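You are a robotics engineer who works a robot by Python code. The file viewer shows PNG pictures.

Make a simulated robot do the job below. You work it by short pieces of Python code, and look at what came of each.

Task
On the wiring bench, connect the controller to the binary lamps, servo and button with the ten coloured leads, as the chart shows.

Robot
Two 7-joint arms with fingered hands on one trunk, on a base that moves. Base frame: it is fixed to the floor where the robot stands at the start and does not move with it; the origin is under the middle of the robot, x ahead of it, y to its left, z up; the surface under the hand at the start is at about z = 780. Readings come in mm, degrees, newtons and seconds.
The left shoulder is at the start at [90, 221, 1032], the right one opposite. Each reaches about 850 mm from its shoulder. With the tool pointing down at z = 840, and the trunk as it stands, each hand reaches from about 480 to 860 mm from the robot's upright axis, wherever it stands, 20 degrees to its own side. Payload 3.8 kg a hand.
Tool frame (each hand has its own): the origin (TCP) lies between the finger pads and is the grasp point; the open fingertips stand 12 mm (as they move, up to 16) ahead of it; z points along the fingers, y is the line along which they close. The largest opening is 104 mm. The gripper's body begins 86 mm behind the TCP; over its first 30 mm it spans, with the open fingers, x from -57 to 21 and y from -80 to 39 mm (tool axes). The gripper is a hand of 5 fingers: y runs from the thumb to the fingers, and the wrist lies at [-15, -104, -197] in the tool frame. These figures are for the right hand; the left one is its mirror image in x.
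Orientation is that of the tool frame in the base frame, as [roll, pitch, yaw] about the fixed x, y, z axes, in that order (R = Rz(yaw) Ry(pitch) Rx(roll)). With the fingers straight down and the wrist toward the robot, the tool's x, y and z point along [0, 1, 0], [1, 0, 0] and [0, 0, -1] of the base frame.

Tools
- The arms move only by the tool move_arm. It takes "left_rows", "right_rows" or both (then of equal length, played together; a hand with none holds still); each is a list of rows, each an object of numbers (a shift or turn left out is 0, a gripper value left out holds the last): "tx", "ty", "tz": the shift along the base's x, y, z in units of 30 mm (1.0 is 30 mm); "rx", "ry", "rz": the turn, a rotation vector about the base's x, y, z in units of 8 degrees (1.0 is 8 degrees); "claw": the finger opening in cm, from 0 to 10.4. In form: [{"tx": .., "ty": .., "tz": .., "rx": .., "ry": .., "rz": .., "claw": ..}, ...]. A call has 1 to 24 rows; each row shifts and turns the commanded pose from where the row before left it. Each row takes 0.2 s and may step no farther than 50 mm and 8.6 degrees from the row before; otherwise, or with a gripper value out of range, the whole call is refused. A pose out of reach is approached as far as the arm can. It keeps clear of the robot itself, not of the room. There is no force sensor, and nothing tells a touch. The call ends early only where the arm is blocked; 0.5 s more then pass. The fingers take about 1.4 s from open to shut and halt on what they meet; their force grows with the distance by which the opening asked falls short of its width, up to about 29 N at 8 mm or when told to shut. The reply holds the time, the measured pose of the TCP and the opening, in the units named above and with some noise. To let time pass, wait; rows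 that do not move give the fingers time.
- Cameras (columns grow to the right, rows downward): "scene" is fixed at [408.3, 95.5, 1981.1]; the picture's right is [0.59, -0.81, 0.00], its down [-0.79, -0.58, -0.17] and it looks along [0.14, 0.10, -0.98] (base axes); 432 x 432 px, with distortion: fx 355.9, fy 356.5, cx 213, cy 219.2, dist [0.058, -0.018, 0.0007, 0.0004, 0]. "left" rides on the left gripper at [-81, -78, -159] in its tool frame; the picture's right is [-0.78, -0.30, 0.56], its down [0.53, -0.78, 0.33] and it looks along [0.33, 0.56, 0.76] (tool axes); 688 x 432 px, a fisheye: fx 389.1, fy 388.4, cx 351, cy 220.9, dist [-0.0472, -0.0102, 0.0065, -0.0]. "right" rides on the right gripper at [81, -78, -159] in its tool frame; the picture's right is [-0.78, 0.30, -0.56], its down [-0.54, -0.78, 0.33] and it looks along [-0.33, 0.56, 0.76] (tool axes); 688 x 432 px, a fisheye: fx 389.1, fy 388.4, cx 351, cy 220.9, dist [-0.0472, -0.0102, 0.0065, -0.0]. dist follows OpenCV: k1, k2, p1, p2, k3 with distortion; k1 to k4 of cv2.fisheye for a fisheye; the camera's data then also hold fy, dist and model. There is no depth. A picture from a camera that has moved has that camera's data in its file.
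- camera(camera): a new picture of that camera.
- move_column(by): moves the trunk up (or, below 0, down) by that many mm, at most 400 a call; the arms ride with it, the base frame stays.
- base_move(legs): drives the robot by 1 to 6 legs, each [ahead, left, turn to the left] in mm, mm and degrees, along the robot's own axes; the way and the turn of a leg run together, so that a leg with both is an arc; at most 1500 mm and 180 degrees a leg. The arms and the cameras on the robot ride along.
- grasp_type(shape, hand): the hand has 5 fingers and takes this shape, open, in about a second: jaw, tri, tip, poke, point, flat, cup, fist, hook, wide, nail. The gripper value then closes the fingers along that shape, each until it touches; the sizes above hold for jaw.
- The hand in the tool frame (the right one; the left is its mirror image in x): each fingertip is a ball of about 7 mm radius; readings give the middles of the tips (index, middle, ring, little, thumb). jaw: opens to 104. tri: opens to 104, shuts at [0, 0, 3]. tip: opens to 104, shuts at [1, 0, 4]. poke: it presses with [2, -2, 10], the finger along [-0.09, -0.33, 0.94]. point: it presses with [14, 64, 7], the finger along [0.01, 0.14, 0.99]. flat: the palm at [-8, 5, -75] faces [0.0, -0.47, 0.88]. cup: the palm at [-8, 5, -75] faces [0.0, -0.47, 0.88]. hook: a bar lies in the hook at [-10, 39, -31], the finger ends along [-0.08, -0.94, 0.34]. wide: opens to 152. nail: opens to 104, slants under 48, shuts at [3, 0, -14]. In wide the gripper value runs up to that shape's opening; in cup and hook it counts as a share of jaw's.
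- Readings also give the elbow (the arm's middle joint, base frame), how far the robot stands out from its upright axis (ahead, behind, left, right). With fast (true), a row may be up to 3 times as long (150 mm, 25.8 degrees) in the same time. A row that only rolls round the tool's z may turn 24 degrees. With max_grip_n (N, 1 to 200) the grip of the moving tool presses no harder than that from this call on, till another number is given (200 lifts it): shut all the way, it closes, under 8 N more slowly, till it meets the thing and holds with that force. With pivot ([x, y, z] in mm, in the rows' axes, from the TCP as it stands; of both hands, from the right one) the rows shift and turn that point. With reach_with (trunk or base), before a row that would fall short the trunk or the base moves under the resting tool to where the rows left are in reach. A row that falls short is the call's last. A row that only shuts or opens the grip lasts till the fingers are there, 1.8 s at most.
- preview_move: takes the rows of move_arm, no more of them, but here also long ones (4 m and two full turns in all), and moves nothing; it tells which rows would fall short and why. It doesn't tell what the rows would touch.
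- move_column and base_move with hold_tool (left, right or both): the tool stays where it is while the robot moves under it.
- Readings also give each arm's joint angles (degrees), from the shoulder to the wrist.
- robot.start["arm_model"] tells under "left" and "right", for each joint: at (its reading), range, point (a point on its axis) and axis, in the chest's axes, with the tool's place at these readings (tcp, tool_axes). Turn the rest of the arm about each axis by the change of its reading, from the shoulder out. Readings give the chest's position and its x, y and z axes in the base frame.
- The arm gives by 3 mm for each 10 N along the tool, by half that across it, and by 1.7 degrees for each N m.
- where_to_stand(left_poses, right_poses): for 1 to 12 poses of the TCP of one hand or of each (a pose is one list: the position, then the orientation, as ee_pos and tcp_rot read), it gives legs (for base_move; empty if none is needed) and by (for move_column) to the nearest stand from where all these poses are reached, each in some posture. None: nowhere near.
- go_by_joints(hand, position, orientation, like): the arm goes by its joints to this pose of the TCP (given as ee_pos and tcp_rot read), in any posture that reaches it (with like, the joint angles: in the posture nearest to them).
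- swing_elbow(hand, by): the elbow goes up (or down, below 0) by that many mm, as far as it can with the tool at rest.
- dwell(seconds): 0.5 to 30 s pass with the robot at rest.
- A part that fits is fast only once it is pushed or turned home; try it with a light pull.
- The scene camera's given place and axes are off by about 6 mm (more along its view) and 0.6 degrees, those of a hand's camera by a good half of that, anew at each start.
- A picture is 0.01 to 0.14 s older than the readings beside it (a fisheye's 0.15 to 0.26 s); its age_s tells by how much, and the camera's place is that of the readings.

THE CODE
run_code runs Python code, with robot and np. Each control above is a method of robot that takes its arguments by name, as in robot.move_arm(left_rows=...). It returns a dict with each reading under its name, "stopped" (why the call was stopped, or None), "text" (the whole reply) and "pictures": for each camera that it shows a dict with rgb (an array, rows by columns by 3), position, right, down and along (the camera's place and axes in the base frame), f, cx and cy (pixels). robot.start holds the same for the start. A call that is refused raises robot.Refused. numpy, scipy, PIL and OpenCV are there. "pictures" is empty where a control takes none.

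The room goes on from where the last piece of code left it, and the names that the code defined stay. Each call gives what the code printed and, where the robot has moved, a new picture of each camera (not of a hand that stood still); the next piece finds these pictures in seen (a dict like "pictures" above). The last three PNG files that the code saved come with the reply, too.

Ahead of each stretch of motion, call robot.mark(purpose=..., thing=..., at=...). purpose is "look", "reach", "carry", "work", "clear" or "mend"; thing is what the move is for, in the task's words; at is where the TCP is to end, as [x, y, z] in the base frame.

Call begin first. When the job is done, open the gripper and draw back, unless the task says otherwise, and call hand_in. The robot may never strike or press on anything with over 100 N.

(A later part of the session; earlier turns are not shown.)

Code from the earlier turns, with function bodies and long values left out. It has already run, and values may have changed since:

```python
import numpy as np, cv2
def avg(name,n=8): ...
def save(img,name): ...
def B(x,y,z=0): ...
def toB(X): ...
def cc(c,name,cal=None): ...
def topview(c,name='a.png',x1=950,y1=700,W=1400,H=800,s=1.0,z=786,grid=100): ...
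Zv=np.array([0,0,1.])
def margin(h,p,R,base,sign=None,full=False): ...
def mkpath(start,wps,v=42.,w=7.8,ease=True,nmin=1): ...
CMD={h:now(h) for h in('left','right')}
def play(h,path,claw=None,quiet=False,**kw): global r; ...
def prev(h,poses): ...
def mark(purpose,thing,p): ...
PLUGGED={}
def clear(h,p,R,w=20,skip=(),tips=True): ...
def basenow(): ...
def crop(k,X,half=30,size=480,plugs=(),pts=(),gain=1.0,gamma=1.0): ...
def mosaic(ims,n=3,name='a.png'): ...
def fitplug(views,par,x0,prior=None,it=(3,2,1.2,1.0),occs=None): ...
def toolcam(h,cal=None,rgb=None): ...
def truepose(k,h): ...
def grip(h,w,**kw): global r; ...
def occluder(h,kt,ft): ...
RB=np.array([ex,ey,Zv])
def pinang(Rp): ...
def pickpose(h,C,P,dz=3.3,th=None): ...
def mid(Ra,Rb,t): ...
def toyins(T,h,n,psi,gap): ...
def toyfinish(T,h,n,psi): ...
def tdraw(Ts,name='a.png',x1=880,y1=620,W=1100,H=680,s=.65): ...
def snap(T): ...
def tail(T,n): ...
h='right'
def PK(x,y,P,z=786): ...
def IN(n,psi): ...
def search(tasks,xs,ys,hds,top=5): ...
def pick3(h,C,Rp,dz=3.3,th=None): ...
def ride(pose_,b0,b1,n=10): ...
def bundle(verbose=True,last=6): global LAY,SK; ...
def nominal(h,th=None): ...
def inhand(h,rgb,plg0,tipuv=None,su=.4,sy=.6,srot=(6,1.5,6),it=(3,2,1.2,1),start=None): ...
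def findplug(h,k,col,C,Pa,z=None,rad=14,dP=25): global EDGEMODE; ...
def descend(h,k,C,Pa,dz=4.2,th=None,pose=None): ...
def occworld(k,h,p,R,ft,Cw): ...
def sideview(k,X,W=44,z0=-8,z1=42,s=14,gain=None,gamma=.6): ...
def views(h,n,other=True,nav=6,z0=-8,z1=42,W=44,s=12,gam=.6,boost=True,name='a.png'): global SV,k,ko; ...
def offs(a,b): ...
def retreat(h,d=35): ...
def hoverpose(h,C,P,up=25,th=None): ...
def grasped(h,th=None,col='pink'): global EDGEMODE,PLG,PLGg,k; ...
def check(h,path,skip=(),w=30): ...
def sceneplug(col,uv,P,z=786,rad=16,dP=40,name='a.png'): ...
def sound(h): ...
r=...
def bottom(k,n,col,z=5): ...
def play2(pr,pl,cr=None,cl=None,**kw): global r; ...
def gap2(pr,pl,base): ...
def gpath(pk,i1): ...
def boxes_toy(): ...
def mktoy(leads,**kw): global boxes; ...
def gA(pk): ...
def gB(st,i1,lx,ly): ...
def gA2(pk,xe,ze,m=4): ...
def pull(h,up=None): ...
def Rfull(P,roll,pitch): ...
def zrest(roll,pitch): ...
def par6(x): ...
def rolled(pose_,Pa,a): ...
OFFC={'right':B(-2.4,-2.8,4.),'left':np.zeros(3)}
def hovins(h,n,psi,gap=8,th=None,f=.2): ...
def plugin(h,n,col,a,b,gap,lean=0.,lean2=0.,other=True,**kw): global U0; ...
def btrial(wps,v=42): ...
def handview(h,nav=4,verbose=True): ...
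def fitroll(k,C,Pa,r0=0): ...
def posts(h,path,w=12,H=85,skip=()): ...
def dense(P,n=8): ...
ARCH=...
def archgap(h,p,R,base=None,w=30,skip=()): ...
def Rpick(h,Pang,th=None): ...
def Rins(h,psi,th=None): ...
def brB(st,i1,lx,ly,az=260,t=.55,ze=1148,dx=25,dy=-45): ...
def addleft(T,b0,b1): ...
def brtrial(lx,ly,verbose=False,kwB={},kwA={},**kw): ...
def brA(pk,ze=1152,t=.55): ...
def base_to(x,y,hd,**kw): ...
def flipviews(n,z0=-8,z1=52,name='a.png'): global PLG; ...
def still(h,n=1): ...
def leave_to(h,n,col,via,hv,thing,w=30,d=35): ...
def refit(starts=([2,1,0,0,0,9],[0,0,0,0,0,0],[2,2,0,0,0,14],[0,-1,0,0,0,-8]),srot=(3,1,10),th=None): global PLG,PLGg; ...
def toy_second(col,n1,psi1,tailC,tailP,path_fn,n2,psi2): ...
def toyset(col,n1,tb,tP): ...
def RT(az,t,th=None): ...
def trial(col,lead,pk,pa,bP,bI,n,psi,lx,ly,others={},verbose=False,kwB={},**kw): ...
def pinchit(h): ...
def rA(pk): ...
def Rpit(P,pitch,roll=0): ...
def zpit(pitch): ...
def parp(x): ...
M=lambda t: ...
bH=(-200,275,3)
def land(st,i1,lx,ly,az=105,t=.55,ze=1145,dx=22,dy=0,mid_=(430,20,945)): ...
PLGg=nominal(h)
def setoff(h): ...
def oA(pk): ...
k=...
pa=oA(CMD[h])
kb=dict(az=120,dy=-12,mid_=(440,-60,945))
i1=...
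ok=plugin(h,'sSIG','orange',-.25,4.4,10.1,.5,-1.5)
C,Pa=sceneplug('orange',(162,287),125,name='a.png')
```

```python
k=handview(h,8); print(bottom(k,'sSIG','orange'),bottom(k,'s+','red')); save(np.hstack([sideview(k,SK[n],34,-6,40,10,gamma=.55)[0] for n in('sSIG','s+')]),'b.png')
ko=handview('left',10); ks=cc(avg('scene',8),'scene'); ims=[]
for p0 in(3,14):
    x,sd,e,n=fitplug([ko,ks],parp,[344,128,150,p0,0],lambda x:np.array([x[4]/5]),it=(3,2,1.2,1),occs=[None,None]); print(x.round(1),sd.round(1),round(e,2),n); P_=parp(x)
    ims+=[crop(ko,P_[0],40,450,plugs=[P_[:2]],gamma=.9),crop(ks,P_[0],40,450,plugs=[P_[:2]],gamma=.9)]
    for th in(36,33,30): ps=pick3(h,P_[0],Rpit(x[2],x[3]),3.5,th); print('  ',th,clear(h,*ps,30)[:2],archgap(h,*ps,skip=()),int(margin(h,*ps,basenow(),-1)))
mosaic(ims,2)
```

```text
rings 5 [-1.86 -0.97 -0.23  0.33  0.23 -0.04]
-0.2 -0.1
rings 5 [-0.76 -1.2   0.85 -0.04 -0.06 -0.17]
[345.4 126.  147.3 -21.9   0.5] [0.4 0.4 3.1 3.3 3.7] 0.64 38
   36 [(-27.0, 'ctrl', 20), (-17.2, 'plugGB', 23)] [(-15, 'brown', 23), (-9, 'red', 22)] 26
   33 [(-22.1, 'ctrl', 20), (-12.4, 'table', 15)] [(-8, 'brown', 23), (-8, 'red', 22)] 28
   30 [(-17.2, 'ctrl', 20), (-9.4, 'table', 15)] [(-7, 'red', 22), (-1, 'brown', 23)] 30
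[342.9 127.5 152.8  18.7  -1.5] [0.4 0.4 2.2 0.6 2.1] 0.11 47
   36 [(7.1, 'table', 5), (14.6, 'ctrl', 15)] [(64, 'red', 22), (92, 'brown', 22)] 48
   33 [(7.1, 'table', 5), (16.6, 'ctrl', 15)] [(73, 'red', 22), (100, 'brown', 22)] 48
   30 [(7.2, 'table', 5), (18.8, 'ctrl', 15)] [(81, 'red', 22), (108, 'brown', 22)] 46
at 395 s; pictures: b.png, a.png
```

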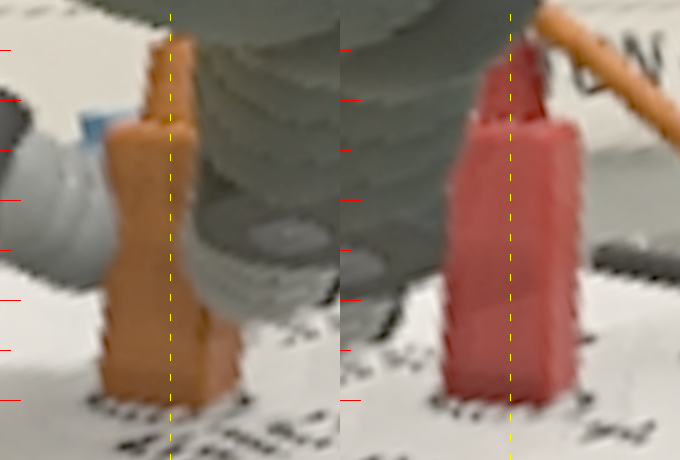

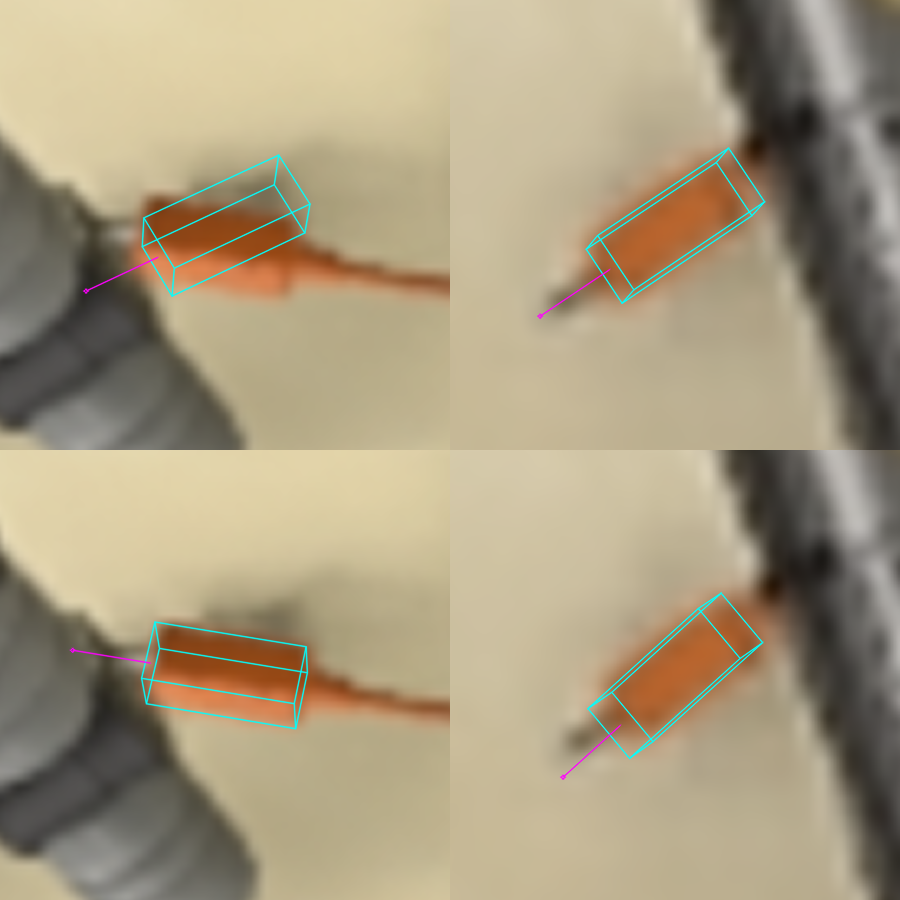

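```python
def tailfit(xp,r0s=(0,35)):
    global k,ko
    k=handview(h,6); ko=handview('left',8); ft=np.array(r[h+'_fingertips']); pt,Rt=truepose(k,h); ims=[]; out=[]
    for r0 in r0s:
        x,sd,e,n=fitplug([k,ko],parp,[*xp[:4],r0],it=(3,2,1.2,1),occs=[occluder(h,toolcam(h),ft),occworld(ko,h,pt,Rt,ft,parp(xp)[0])]); print(x.round(1),sd.round(1),round(e,2),n); Q_=parp(x); out.append(x)
        ims+=[crop(k,Q_[0],32,420,plugs=[Q_[:2]],gamma=.7),crop(ko,Q_[0],40,420,plugs=[Q_[:2]],gamma=.9)]
    ims+=[crop(k,Q_[0],32,420,gamma=.7),crop(ko,Q_[0],40,420,gamma=.9)]; mosaic(ims,2); return out
xp=np.array([343,127.5,150,18.7,0]); P_=parp(xp); p,R=pick3(h,P_[0],Rpit(xp[2],xp[3]),3); hv=(p+Zv*26-R[:,1]*7-OFFC[h],R)
ARCH['orange']=dense([[606,64,870],[600,50,905],[570,35,915],[530,35,895],[490,48,865],[450,66,835],[400,95,810]])
if leave_to(h,'sSIG','orange',[(B(480,155,925),.25),(B(368,145,880),.75)],hv,'orange lead, free plug'): xs=tailfit(xp)
```

```text
arches [14, 44, 64, 87, 101, 103, 98, 91, 84, 77, 68, 41, 32]
rows 13 clear (23.8, 'plugs+', 5, 0) other arm 93 margin 39
every row is in reach
t 396.8 stopped None | right tcpB [605.9  64.6 858.4] -cmd [-1.  -0.4 -0.1] [ 0.03 -0.01  0.13] read-cam [ 0.7 -0.7  0.7] open 29.7 idx [ 0.6 22.   4.4] th [  0.7 -22.7   2.7] 
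  q [108.5, 34.8, -100.6, 73.4, 33.4, -50.6, 11.4] elbow [ 163.  -72. 1036.] chest z 1041.6
t 400.1 stopped None | right tcpB [341.7 120.2 822.3] -cmd [-2.1 -1.  -0.5] [ 0.19 -0.08  0.07] read-cam [2.3 0.1 0.5] open 29.7 idx [ 0.6 22.   4.4] th [  0.7 -22.7   2.7] 
  q [98.6, 62.7, -84.1, 96.9, 117.4, -62.1, -25.6] elbow [  71. -180. 1013.] chest z 1042.5
rings 2 [-0.25 -1.47  0.13  0.12 -0.03 -0.04]
rings 6 [-0.66 -0.75  0.87 -0.05 -0.08 -0.15]
[344.2 126.8 145.8  19.4   6.4] [0.1 0.1 0.5 0.2 1.4] 0.15 100
[344.1 127.  145.9  19.1  37.4] [0.1 0.1 0.5 0.3 1.5] 0.18 100
at 400 s; pictures: scene, right, a.png
```

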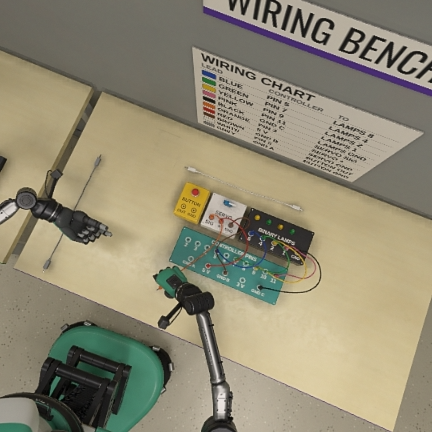

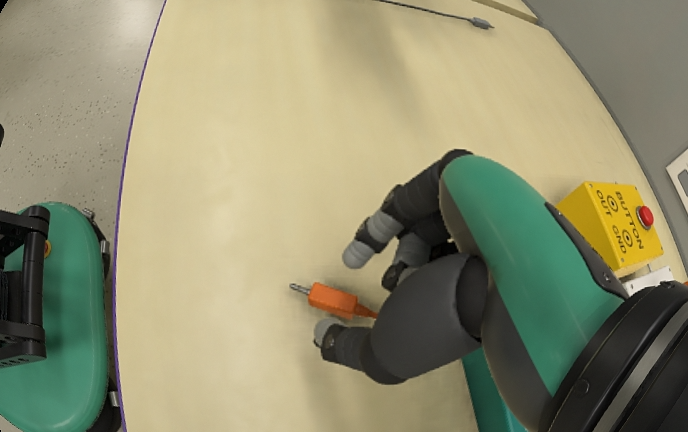

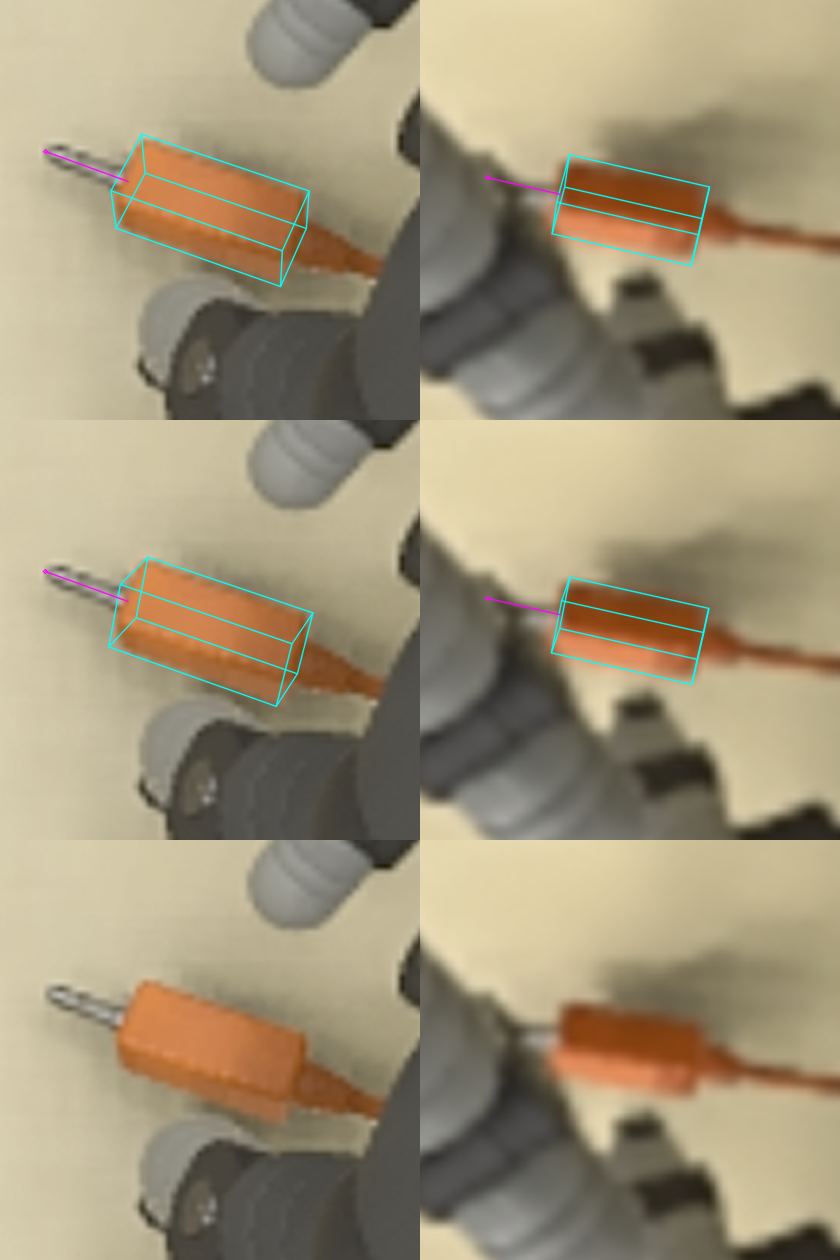

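```python
x=xs[0]; Q_=parp(x); ps=pick3(h,Q_[0],Rpit(x[2]+1.2,17.5),2.9); print(clear(h,*ps,30))
descend(h,k,Q_[0],x[2],pose=ps); pinchit(h); grasped(h,None,'orange')
if sound(h) and abs(inhand.x[5])<7 and abs(inhand.x[1])<2:
    PLGg=(PLGg[0]+PLGg[1][:,2]*1.0,PLGg[1]); i2=hovins(h,'3',147,9,f=.3); st=CMD[h]; M=lambda t:mid(st[1],i2[1],t)
    path=mkpath(st,[(st[0]+B(0,0,45),M(.1)),(i2[0]+B(-48,28,28),M(.8)),i2]); print(posts(h,path),[archgap(h,p,R,skip=('orange',))[0][0] for p,R in path],clear(h,SK['3']+Zv*17,i2[1],12))
    if check(h,path[1:],w=12):
        mark('carry','orange lead, plug to PIN 3',i2[0]); play(h,path+[path[-1]]); views(h,'3',name='b.png')
```

```text
[(6.8, 'table', 5), (13.0, 'ctrl', 15), (65.2, 'plug5V', 21)]
t 401.3 stopped None | right tcpB [348.4 124.7 798.2] -cmd [-0.9  0.3  1.9] [-0.06  0.09  0.26] read-cam [ 2.2 -1.3 -1.8] open 29.7 idx [ 0.6 22.   4.4] th [  0.7 -22.7   2.7] 
  q [95.9, 61.5, -84.8, 95.4, 116.2, -58.9, -24.3] elbow [  78. -174. 1004.] chest z 1042.5
t 403.1 stopped None | right tcpB [348.2 124.7 798.2] -cmd [-1.1  0.3  1.9] [-0.08  0.08  0.28] read-cam [ 2.2 -1.4 -1.8] open 7.6 idx [1.9 9.1 3.5] th [ -0.1 -11.4   2.1] 
  q [95.9, 61.6, -84.8, 95.4, 116.2, -58.9, -24.3] elbow [  78. -174. 1004.] chest z 1042.5
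rings 2 [-0.23 -0.82  0.76  0.07 -0.06 -0.03]
inhand [0.9 0.2 0.  7.3 0.1 6.1] res 0.2 36
plug [344.2 127.1 789.5] tips z 794.1 794.9
sound True [ 2.  20.5  1.4]
(40.8, '5V', 8, 10) [77, 103, 110, 111, 109, 97, 83, 72, 61, 49, 44] [(7.8, 'ctrl', 5), (33.7, 'plug5V', 8), (41.8, 'plug5', 5)]
rows 10 clear (34.6, 'ctrl', 5, 9) other arm 143 margin 33
every row is in reach
t 405.8 stopped None | right tcpB [510.8  76.9 859.6] -cmd [1.2 0.2 0. ] [-0.08  0.08  0.01] read-cam [0.1 1.5 0.1] open 7.1 idx [1.9 9.1 3.5] th [  0.9 -11.8   2.8] 
  q [101.7, 57.8, -91.9, 105.0, 30.4, -43.5, 2.1] elbow [  93. -164. 1017.] chest z 1042.7
rings 4 [ 1.77 -2.02 -0.89  0.14 -0.09  0.1 ]
rings 5 [-0.35 -1.07  1.22  0.03 -0.04 -0.25]
right dirs [array([-0.19, -0.98]), array([-1.  ,  0.02])] true-cmd [-0.5  2.2  0.8]
at 406 s; pictures: scene, right, a.png, b.png
```

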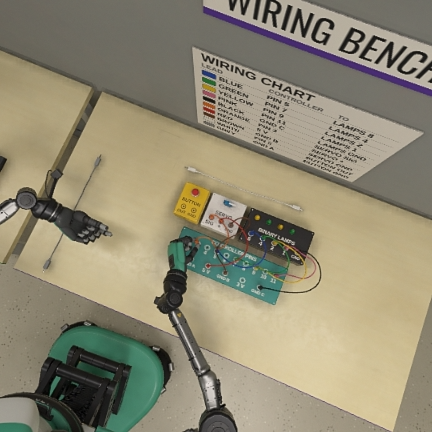

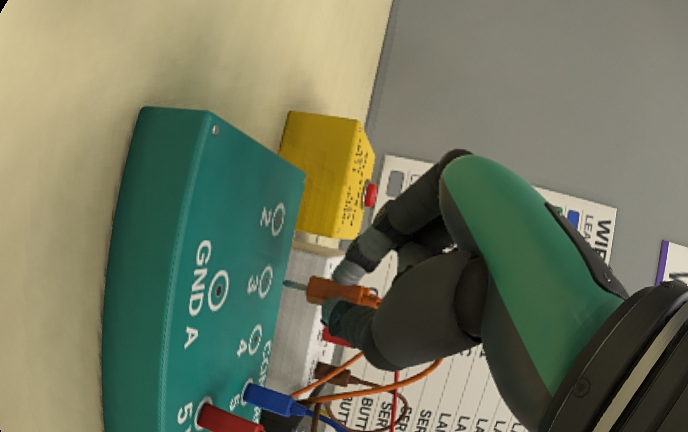

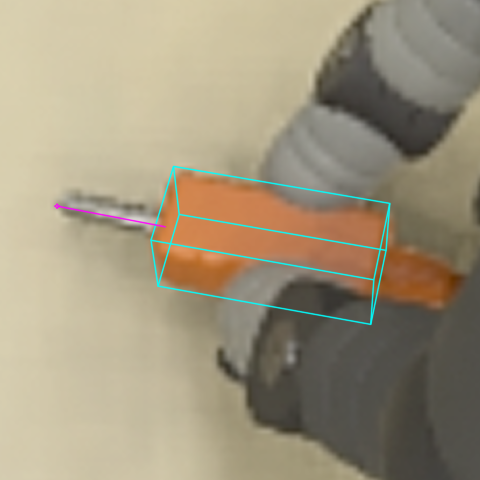

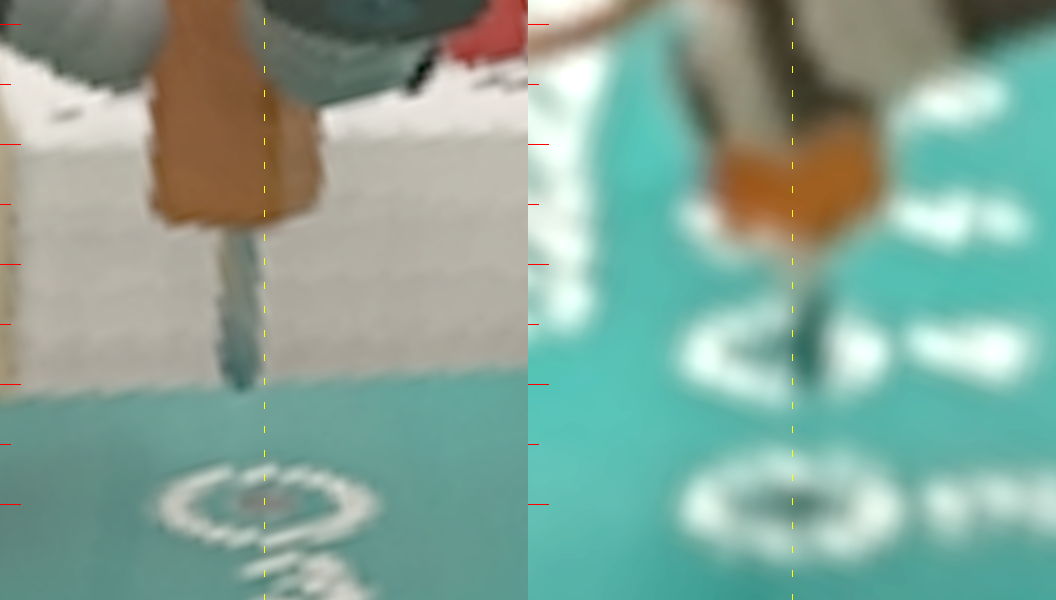

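```python
ok=plugin(h,'3','orange',-2.15,1.4,10.0,-.5,-.9); print('seated',ok)
```

```text
t 406.9 stopped None | right tcpB [510.8  73.2 845.5] -cmd [-0.1 -1.1  0. ] [0.12 0.03 0.08] read-cam [0.3 1.7 0.9] open 7.1 idx [1.9 9.1 3.5] th [  0.9 -11.8   2.8] 
  q [99.9, 57.9, -91.9, 104.4, 28.2, -42.2, 3.3] elbow [  94. -165. 1010.] chest z 1042.7
rings 3 [ 1.36 -1.34  0.31  0.06  0.13 -0.  ]
rings 4 [-0.75 -0.32  0.66 -0.06 -0.1  -0.11]
right dirs [array([-0.17, -0.99]), array([-1.  ,  0.02])] true-cmd [0.  0.7 1.2]
after entry, lower edge 10.4
t 410.3 stopped None | right tcpB [508.8  73.7 833.5] -cmd [-0.1  3.2  8.1] [ 0.15 -0.57  0.43] read-cam [ 1.1  0.6 -1.2] open 7.1 idx [1.6 9.9 4.1] th [  0.3 -10.9   2. ] 
  q [97.6, 58.2, -91.5, 104.5, 24.9, -41.0, 5.2] elbow [  91. -165. 1003.] chest z 1042.5
rings 3 [ 4.14 -1.98 -0.59  0.12  0.49  0.  ]
right dirs [array([-0.16, -0.99])] true-cmd [-0.2  4.6  9.1]
lower edge -0.4
t 411.2 stopped None | right tcpB [508.9  73.7 836.3] -cmd [-0.6  1.1 -2. ] [-0.01  0.18  0.16] read-cam [ 0.3 -0.3  0.1] open 7.1 idx [1.9 9.1 3.7] th [  3.  -11.5   2.1] 
  q [98.4, 58.1, -91.4, 104.6, 27.0, -41.9, 3.8] elbow [  92. -167. 1008.] chest z 1041.7
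rings 3 [ 0.24 -1.99  0.12  0.05 -0.04  0.08]
right dirs [array([-0.17, -0.99])] true-cmd [-0.6  2.1 -1.6]
lower edge pressed / pulled -0.4 -0.4
seated True
at 411 s; pictures: scene, right, c.png, b.png
```

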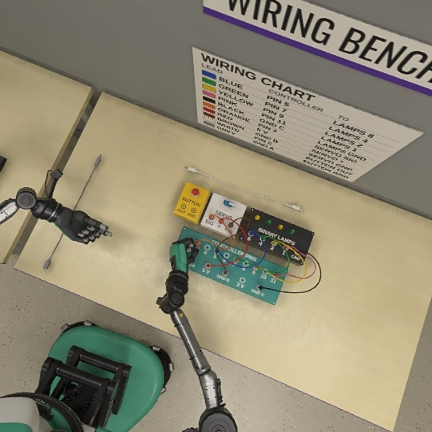

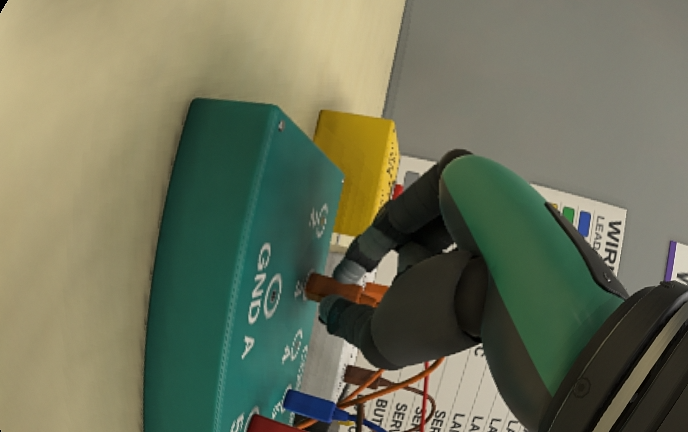

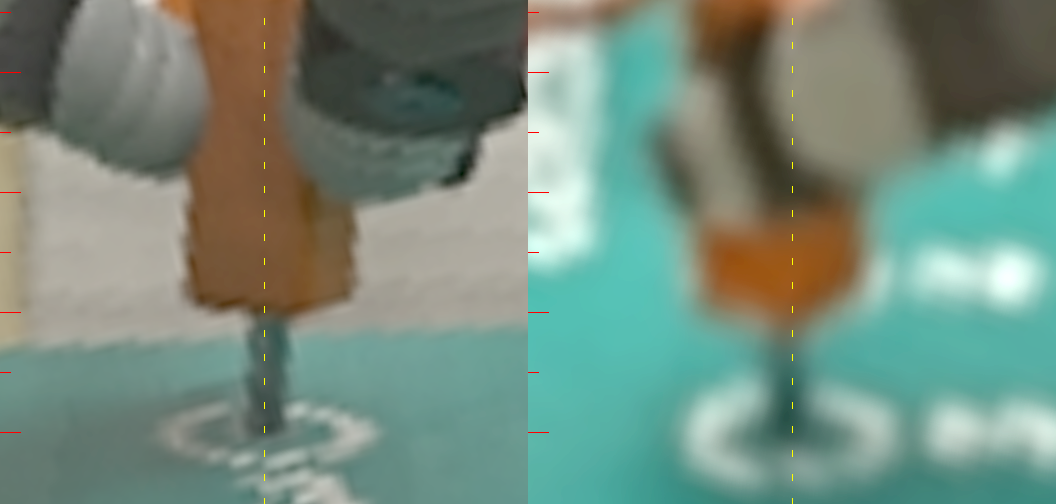

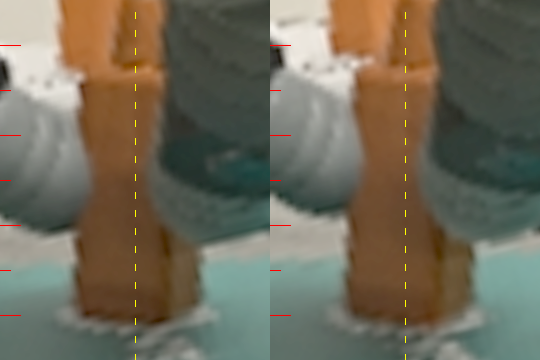

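```python
PLUGGED['3']='orange'
sc=avg('scene',10); topview(sc,'b.png',x1=880,y1=620,W=800,H=680,s=1.5)
Cg,Pg=sceneplug('grey',B(265,506,786),180,name=None); pkg=pickpose(h,B(265,506,786),180,4.2); PLGg=nominal(h)
tasks={'pick':(h,pkg),'GA':(h,IN('GA',147)),'bGND':(h,IN('bGND',130)),'tailC':(h,PK(620,400,75))}
search(tasks,[-260,-220,-180],[400,460,520,580],[-10,0,10,20],top=8)
def second(T,col,n,psi,vias):
    Ct,Rt_=T.plug(col+'B'); P=pinang(Rt_); pk=pickpose(h,Ct,P,4.2); T.go([(pk[0]+Zv*120,pk[1])],v=80); T.go([pk]); T.grab(col+'B',h,*pk); i2=toyins(T,h,n,psi,9); M=lambda t:mid(pk[1],i2[1],t)
    T.go([(pk[0]+Zv*45,M(.08))]+[(p,M(t)) for p,t in vias]+[i2]); toyfinish(T,h,n,psi); T.wait(.6)
def first(col,lead,pk,n,psi,vias,**kw):
    T=mktoy({col:lead},EI=1.1e-4,k0=1.1,**kw); T.wait(.3); T.grab(col+'A',h,*pk); i=toyins(T,h,n,psi,9); M=lambda t:mid(pk[1],i[1],t)
    T.go([(pk[0]+Zv*45,M(.05))]+[(p,M(t)) for p,t in vias]+[i]); toyfinish(T,h,n,psi); print(n,tail(T,col+'B')); return T
res=[]
T=first('grey',(265,506,180),pkg,'GA',150,[(B(330,300,880),.5),(B(420,110,880),.95)]); res.append(snap(T)); second(T,'grey','bGND',130,[(B(560,190,910),.8)]); res.append(snap(T))
T=first('grey',(265,506,180),pkg,'bGND',135,[(B(380,330,890),.5),(B(560,165,900),.95)]); res.append(snap(T)); second(T,'grey','GA',147,[(B(480,230,910),.55),(B(425,105,885),.95)]); res.append(snap(T))
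tdraw(res)
```

```text
scene plug [265. 508. 786.] 177.5
['pick', 'GA', 'bGND', 'tailC']
(37, (-220, 460, 10), [37, 37, 70, 47])
(37, (-180, 520, 10), [37, 37, 61, 66])
(36, (-220, 520, 20), [36, 42, 66, 63])
(36, (-180, 520, 0), [36, 42, 69, 50])
(35, (-260, 400, 20), [37, 35, 70, 41])
(35, (-180, 460, 0), [37, 35, 68, 44])
(35, (-180, 520, 20), [39, 35, 54, 64])
(35, (-180, 580, 20), [35, 43, 62, 67])
GA (array([533., 391., 786.]), np.float64(81.0), np.float64(0.0))
bGND (array([585., 257., 830.]), np.float64(290.0), np.float64(-1.0))
at 411 s; pictures: b.png, a.png
```

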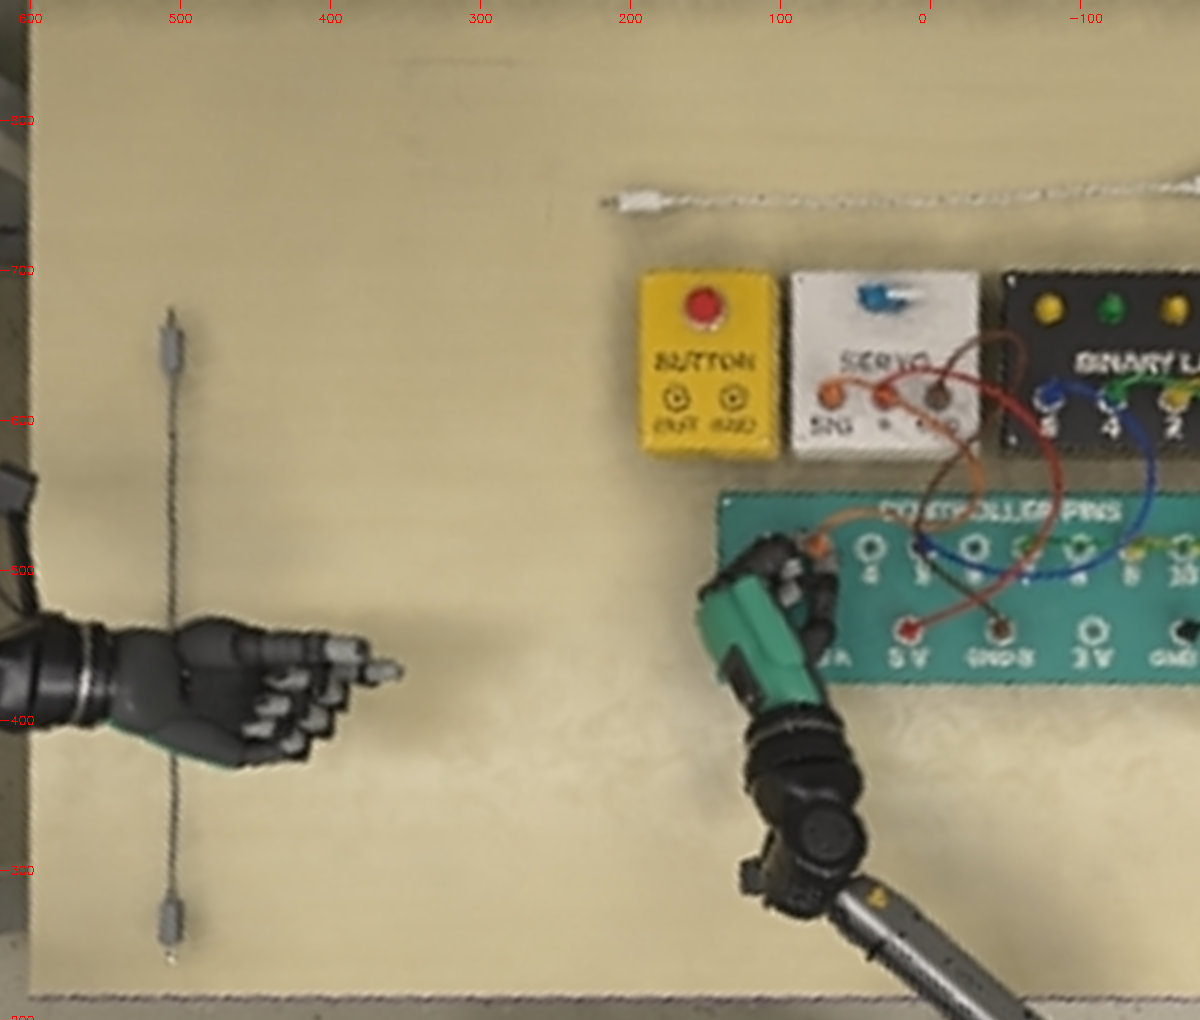

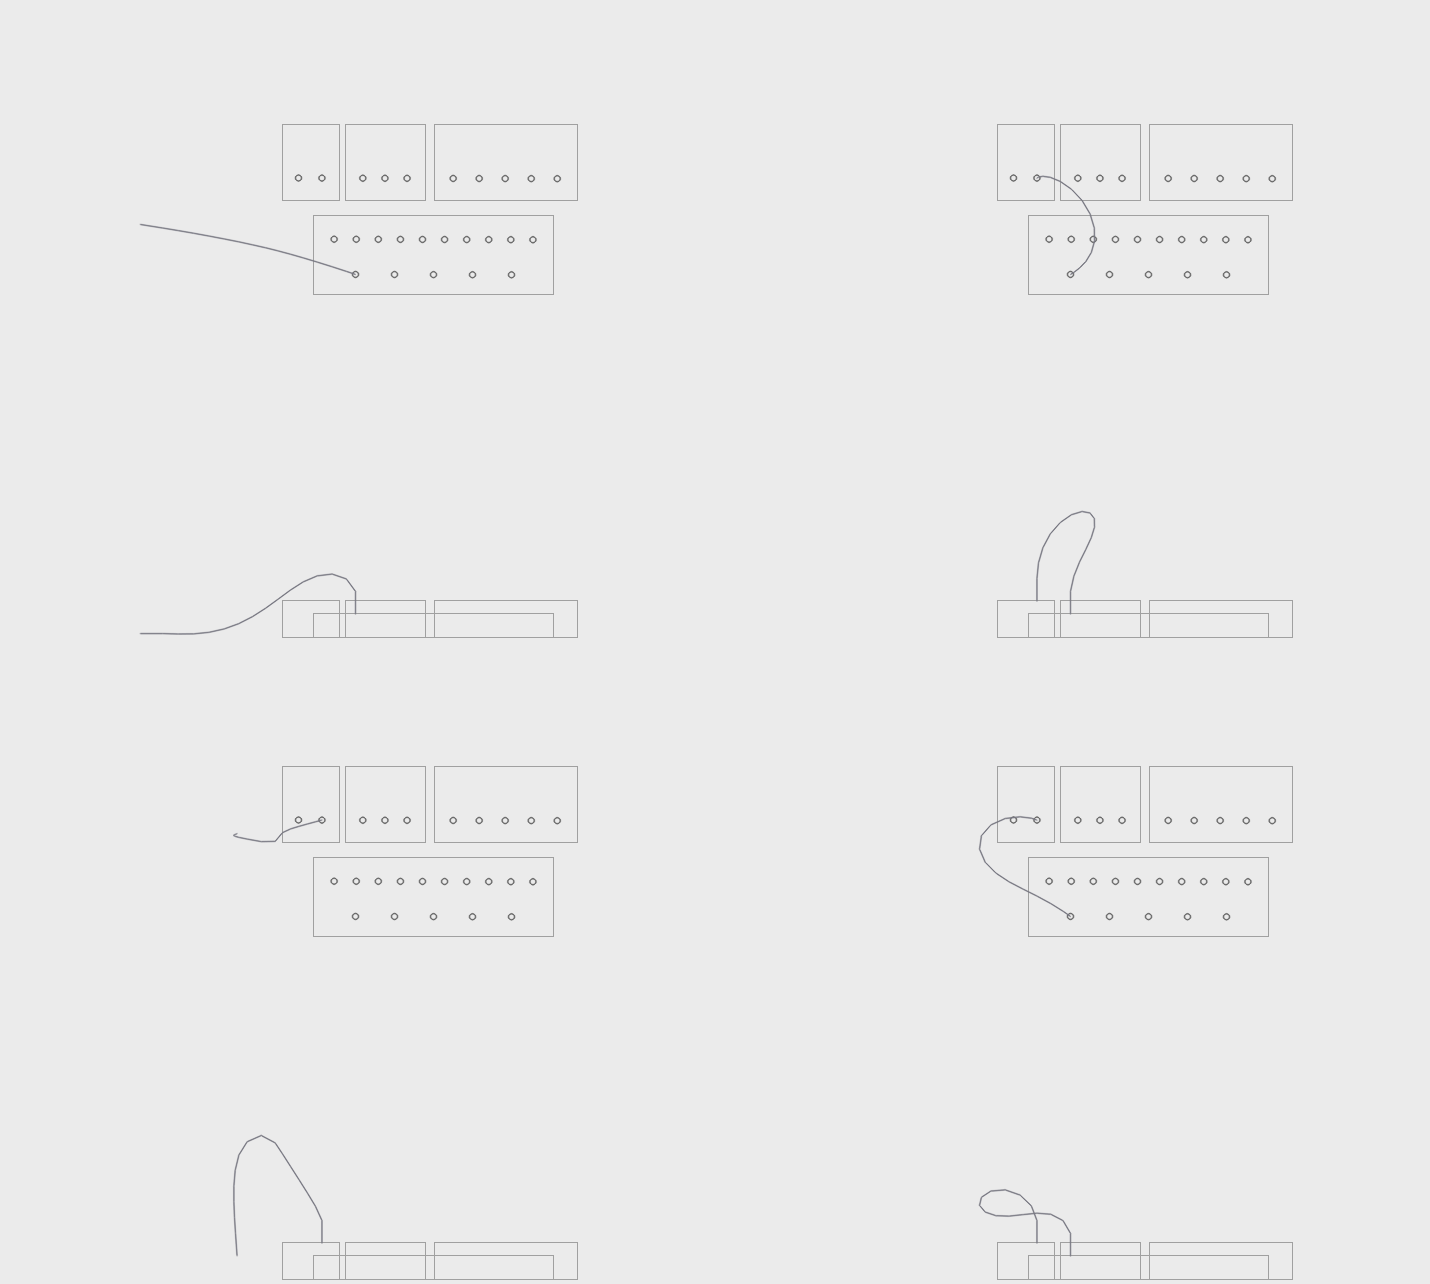

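```python
def fixarch(T,col,n1,psi1,n2,psi2,lean=-1):
    "bring both plugs of a model lead into their sockets, bowing to the right on the way"
    A0=T.plug(col+'A'); B0=T.plug(col+'B')
    for e in'AB': T.setm('m'+col+e,RB@T.plug(col+e)[0],RB@T.plug(col+e)[1]); T.d.eq_active[T.m.equality(col+e).id]=1
    RA,RBb=Rpit(psi1,90),Rpit(psi2,90)
    for t in np.linspace(0,1,300):
        u=min(1,t*1.3); up_=Zv*150*np.sin(np.pi*t)
        T.setm('m'+col+'A',RB@(A0[0]*(1-u)+(SK[n1]+Zv*14.2)*u+up_),RB@mid(A0[1],RA,u)); T.setm('m'+col+'B',RB@(B0[0]*(1-u)+(SK[n2]+Zv*14.2)*u+up_),RB@mid(B0[1],RBb,u)); T.wait(.01)
    T.wait(1)
for EI in(1.1e-4,.8e-4,.6e-4):
    o=[]
    for col,a in(('red',('s+',128,'5V',150)),('yellow',('L2',128,'9',145))):
        T=mktoy({col:(330,60,140)},EI=EI,k0=1.1); T.wait(.1)
        # start as a straight lead in front, near end B
        T=mktoy({col:(700,300,0)},EI=EI,k0=1.1); T.wait(.1); fixarch(T,col,*a); c=toB(T.curve(col)); o.append((c[c[:,2].argmax()].round().tolist(),c[:,1].min().round(),c[:,1].max().round()))
    print(EI,o)
res=[]
for EI in(1.1e-4,.75e-4):
  for vias in([(B(560,190,910),.8)],[(B(520,250,960),.5),(B(540,130,1010),.85),(B(575,150,930),1)]):
    T=mktoy({'grey':(265,506,180)},EI=EI,k0=1.1); T.wait(.3); T.grab('greyA',h,*pkg); i=toyins(T,h,'GA',150,9); M=lambda t:mid(pkg[1],i[1],t)
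    T.go([(pkg[0]+Zv*45,M(.05)),(B(330,300,880),M(.5)),(B(420,110,880),M(.95)),i]); toyfinish(T,h,'GA',150); print(tail(T,'greyB'))
    second(T,'grey','bGND',130,vias); res.append(snap(T)); c=toB(T.curve('grey')); print(EI,c[c[:,2].argmax()].round())
tdraw(res)
```

```text
0.00011 [([553.0, -22.0, 980.0], np.float64(-29.0), np.float64(28.0)), ([564.0, -216.0, 976.0], np.float64(-218.0), np.float64(-131.0))]
8e-05 [([606.0, -44.0, 924.0], np.float64(-85.0), np.float64(28.0)), ([611.0, -233.0, 915.0], np.float64(-265.0), np.float64(-131.0))]
6e-05 [([616.0, -8.0, 898.0], np.float64(-90.0), np.float64(28.0)), ([620.0, -193.0, 897.0], np.float64(-264.0), np.float64(-132.0))]
(array([533., 391., 786.]), np.float64(81.0), np.float64(0.0))
0.00011 [572.  56. 974.]
(array([533., 391., 786.]), np.float64(81.0), np.float64(0.0))
0.00011 [572.  56. 974.]
(array([541., 394., 786.]), np.float64(75.0), np.float64(0.0))
7.5e-05 [619.  51. 917.]
(array([541., 394., 786.]), np.float64(75.0), np.float64(0.0))
7.5e-05 [619.  51. 917.]
at 411 s; pictures: a.png
```

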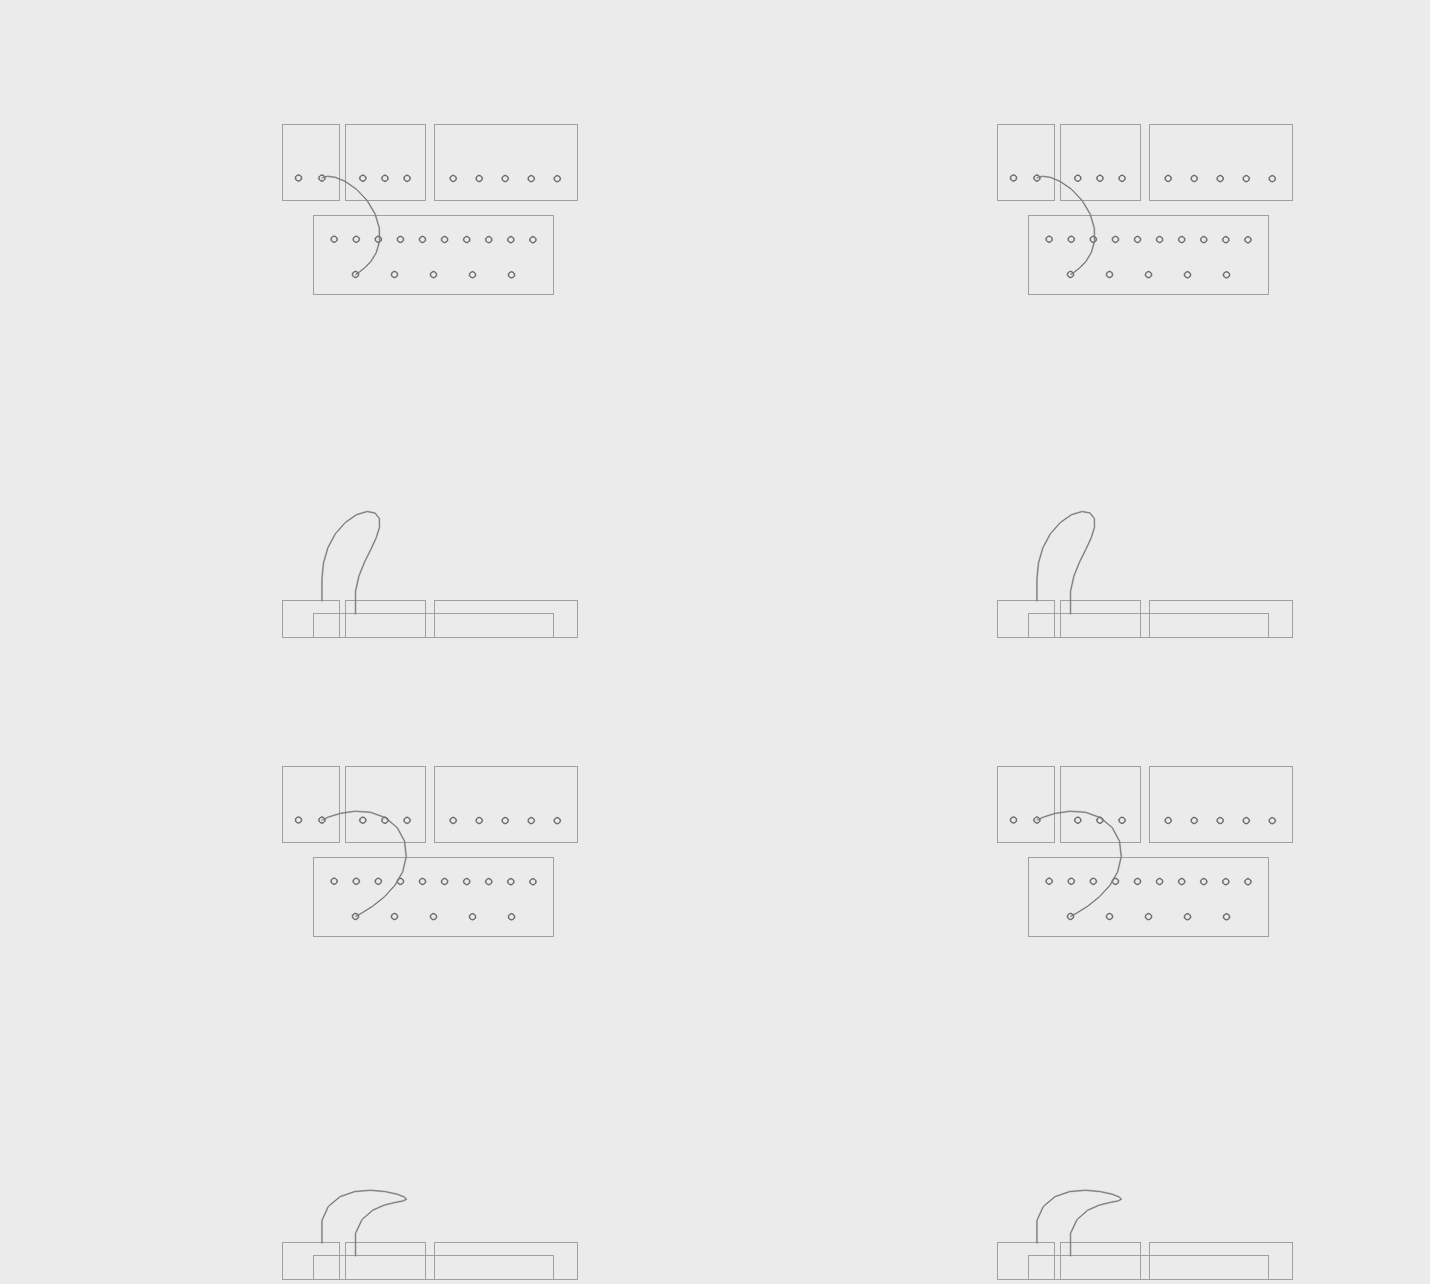

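```python
res=[]; EIr=.85e-4
for vias in([(B(560,190,910),.8)],[(B(520,260,940),.45),(B(545,140,1000),.85),(B(578,148,925),1)],[(B(500,260,940),.45),(B(500,120,1020),.8),(B(575,145,930),1)]):
    T=mktoy({'grey':(265,506,180),'orange':(800,250,0)},EI=EIr,k0=1.1); T.wait(.2); fixarch(T,'orange','sSIG',128,'3',147)
    T.grab('greyA',h,*pkg); i=toyins(T,h,'GA',150,9); M=lambda t:mid(pkg[1],i[1],t)
    T.go([(pkg[0]+Zv*45,M(.05)),(B(330,300,880),M(.5)),(B(420,110,880),M(.95)),i]); toyfinish(T,h,'GA',150); print(tail(T,'greyB'))
    if not res: res.append(snap(T))
    second(T,'grey','bGND',130,vias); res.append(snap(T)); c=toB(T.curve('grey')); print(c[::3].round().astype(int).tolist())
tdraw(res)
```

```text
(array([543., 393., 786.]), np.float64(75.0), np.float64(0.0))
[[459, 74, 816], [470, 52, 892], [519, 11, 925], [586, 22, 940], [615, 84, 926], [607, 125, 871]]
(array([543., 393., 786.]), np.float64(75.0), np.float64(0.0))
[[459, 74, 816], [470, 52, 892], [519, 11, 925], [586, 22, 940], [615, 84, 926], [607, 125, 871]]
(array([543., 393., 786.]), np.float64(75.0), np.float64(0.0))
[[459, 74, 816], [470, 52, 892], [519, 11, 925], [586, 22, 940], [615, 84, 926], [607, 125, 871]]
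at 411 s; pictures: a.png
```

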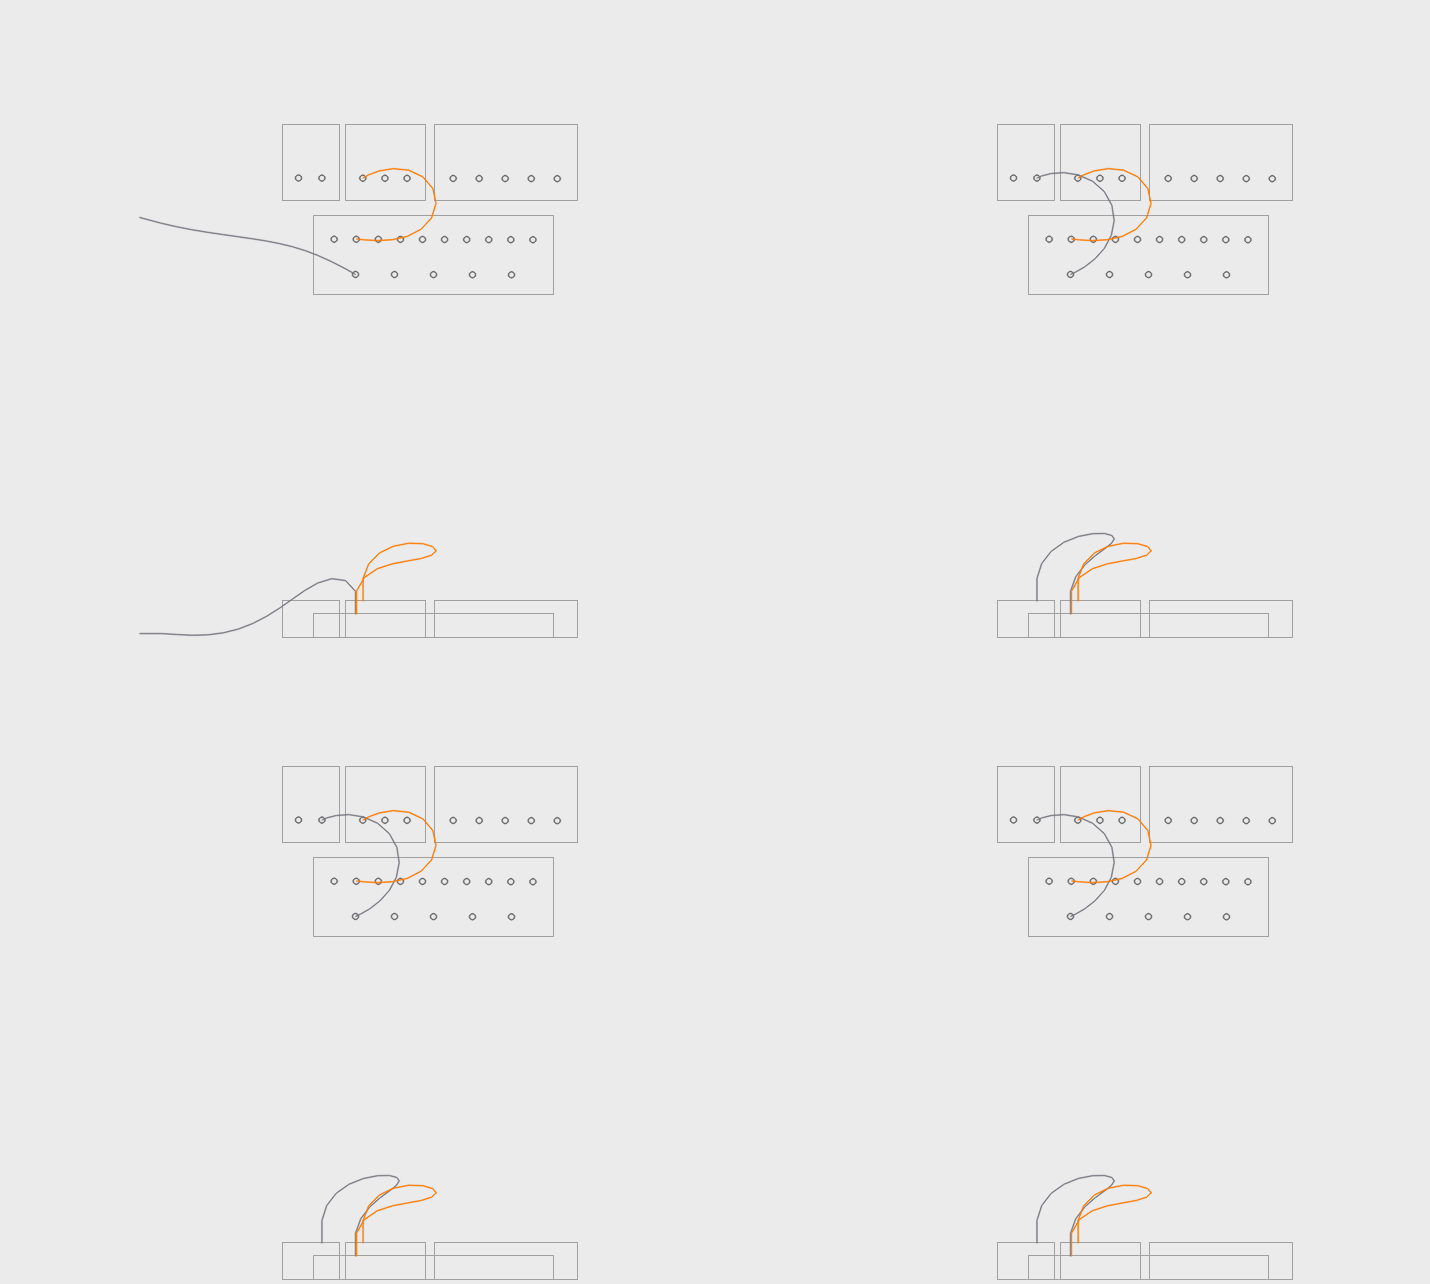

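```python
ARCH['orange']=dense([[606,64,870],[608,50,900],[595,15,905],[565,-25,890],[535,-20,875],[520,10,870],[525,45,880],[515,68,865],[512,74,848]])
bI=(-190,470,3); b0=basenow(); Cg=B(265,506,786); hv=hoverpose(h,Cg,180,26); rt=retreat(h)
pre=ride((hv[0]+B(45,-60,95),hv[1]),bI,b0)[-1]; pre=(pre[0],mid(rt[1],pre[1],.6))
pr=mkpath(CMD[h],[rt,pre]); print(toB(pre[0]).round(),[archgap(h,p,R)[0][0] for p,R in pr])
rr=ride(pre,b0,bI); L1=ride(CMD['left'],b0,bI)[-1]; p2=mkpath(rr[-1],[(hv[0]+B(8,-8,40),mid(pre[1],hv[1],.85)),hv]); print(gap2(p2+[pkg],[L1],bI),[int(margin(h,p,R,bI,-1)) for p,R in p2+[pkg]])
if check(h,pr,skip=('3',)) and min(gap2(p2+[pkg],[L1],bI))>30:
    mark('clear','orange lead, plug in socket PIN 3',rt[0]); grip(h,30); mark('reach','grey lead',pkg[0])
    if play(h,pr):
        base_to(*bI); st=CMD[h]; p2=mkpath(st,[(hv[0]+B(8,-8,40),mid(st[1],hv[1],.85)),hv])
        if check(h,p2):
            play(h,p2+[p2[-1]]); setoff(h); k=handview(h,6); save(crop(k,Cg,40,560,gamma=.8),'b.png'); C,Pa=findplug(h,k,'grey',Cg,180); print(toB(C),Pa,toB(OFFC[h]).round(1))
```

```text
[303. 240. 913.] [14, 43, 72, 102, 131, 160, 189, 216, 240, 248]
[85, 77, 69, 58, 49, 45, 48, 55] [40, 44, 42, 39, 37, 36, 36, 38]
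rows 10 clear (26.9, 'ctrl', 5, 0) other arm 90 margin 30
every row is in reach
t 412.8 stopped None | right tcpB [509.4  73.  837.4] -cmd [-0.1  0.4 -0.9] [0.01 0.12 0.04] read-cam [ 0.8 -0.7  0.1] open 29.1 idx [ 0.1 22.2  4.7] th [  0.8 -22.9   3.5] 
  q [98.5, 58.2, -91.3, 104.5, 27.1, -42.0, 3.7] elbow [  92. -167. 1008.] chest z 1041.9
t 415.5 stopped None | right tcpB [302.6 238.8 914.2] -cmd [-0.7 -1.4  1.5] [-0.06  0.13  0.2 ] read-cam [1.  1.  0.6] open 28.8 idx [ 0.1 22.2  4.7] th [  0.8 -22.9   3.5] 
  q [111.7, 46.6, -81.1, 107.1, 104.1, -70.7, -13.2] elbow [ 131. -122. 1053.] chest z 1041.4
base [-186.2  474.6    3.1] None 417.4
rows 7 clear (28.3, 'table', 5, 6) other arm 47 margin 36
every row is in reach
t 419.3 stopped None | right tcpB [269.4 499.9 820. ] -cmd [-1.2  0.6  2.3] [ 0.25 -0.05 -0.18] read-cam [ 0.7 -0.4 -0.7] open 28.8 idx [ 0.1 22.2  4.7] th [  0.8 -22.9   3.5] 
  q [92.8, 30.8, -80.8, 83.0, 126.6, -77.8, -28.5] elbow [185. 143. 974.] chest z 1042.4
rings 0 [0. 0. 0. 0. 0. 0.]
plug [265.1 505.8 181.9] [0.15 0.07 0.88] 0.46 54
[265.083158   505.82818184 786.        ] 181.8711309287976 [-1.2  0.2  1.6]
at 419 s; pictures: scene, right, left, b.png, a.png
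```

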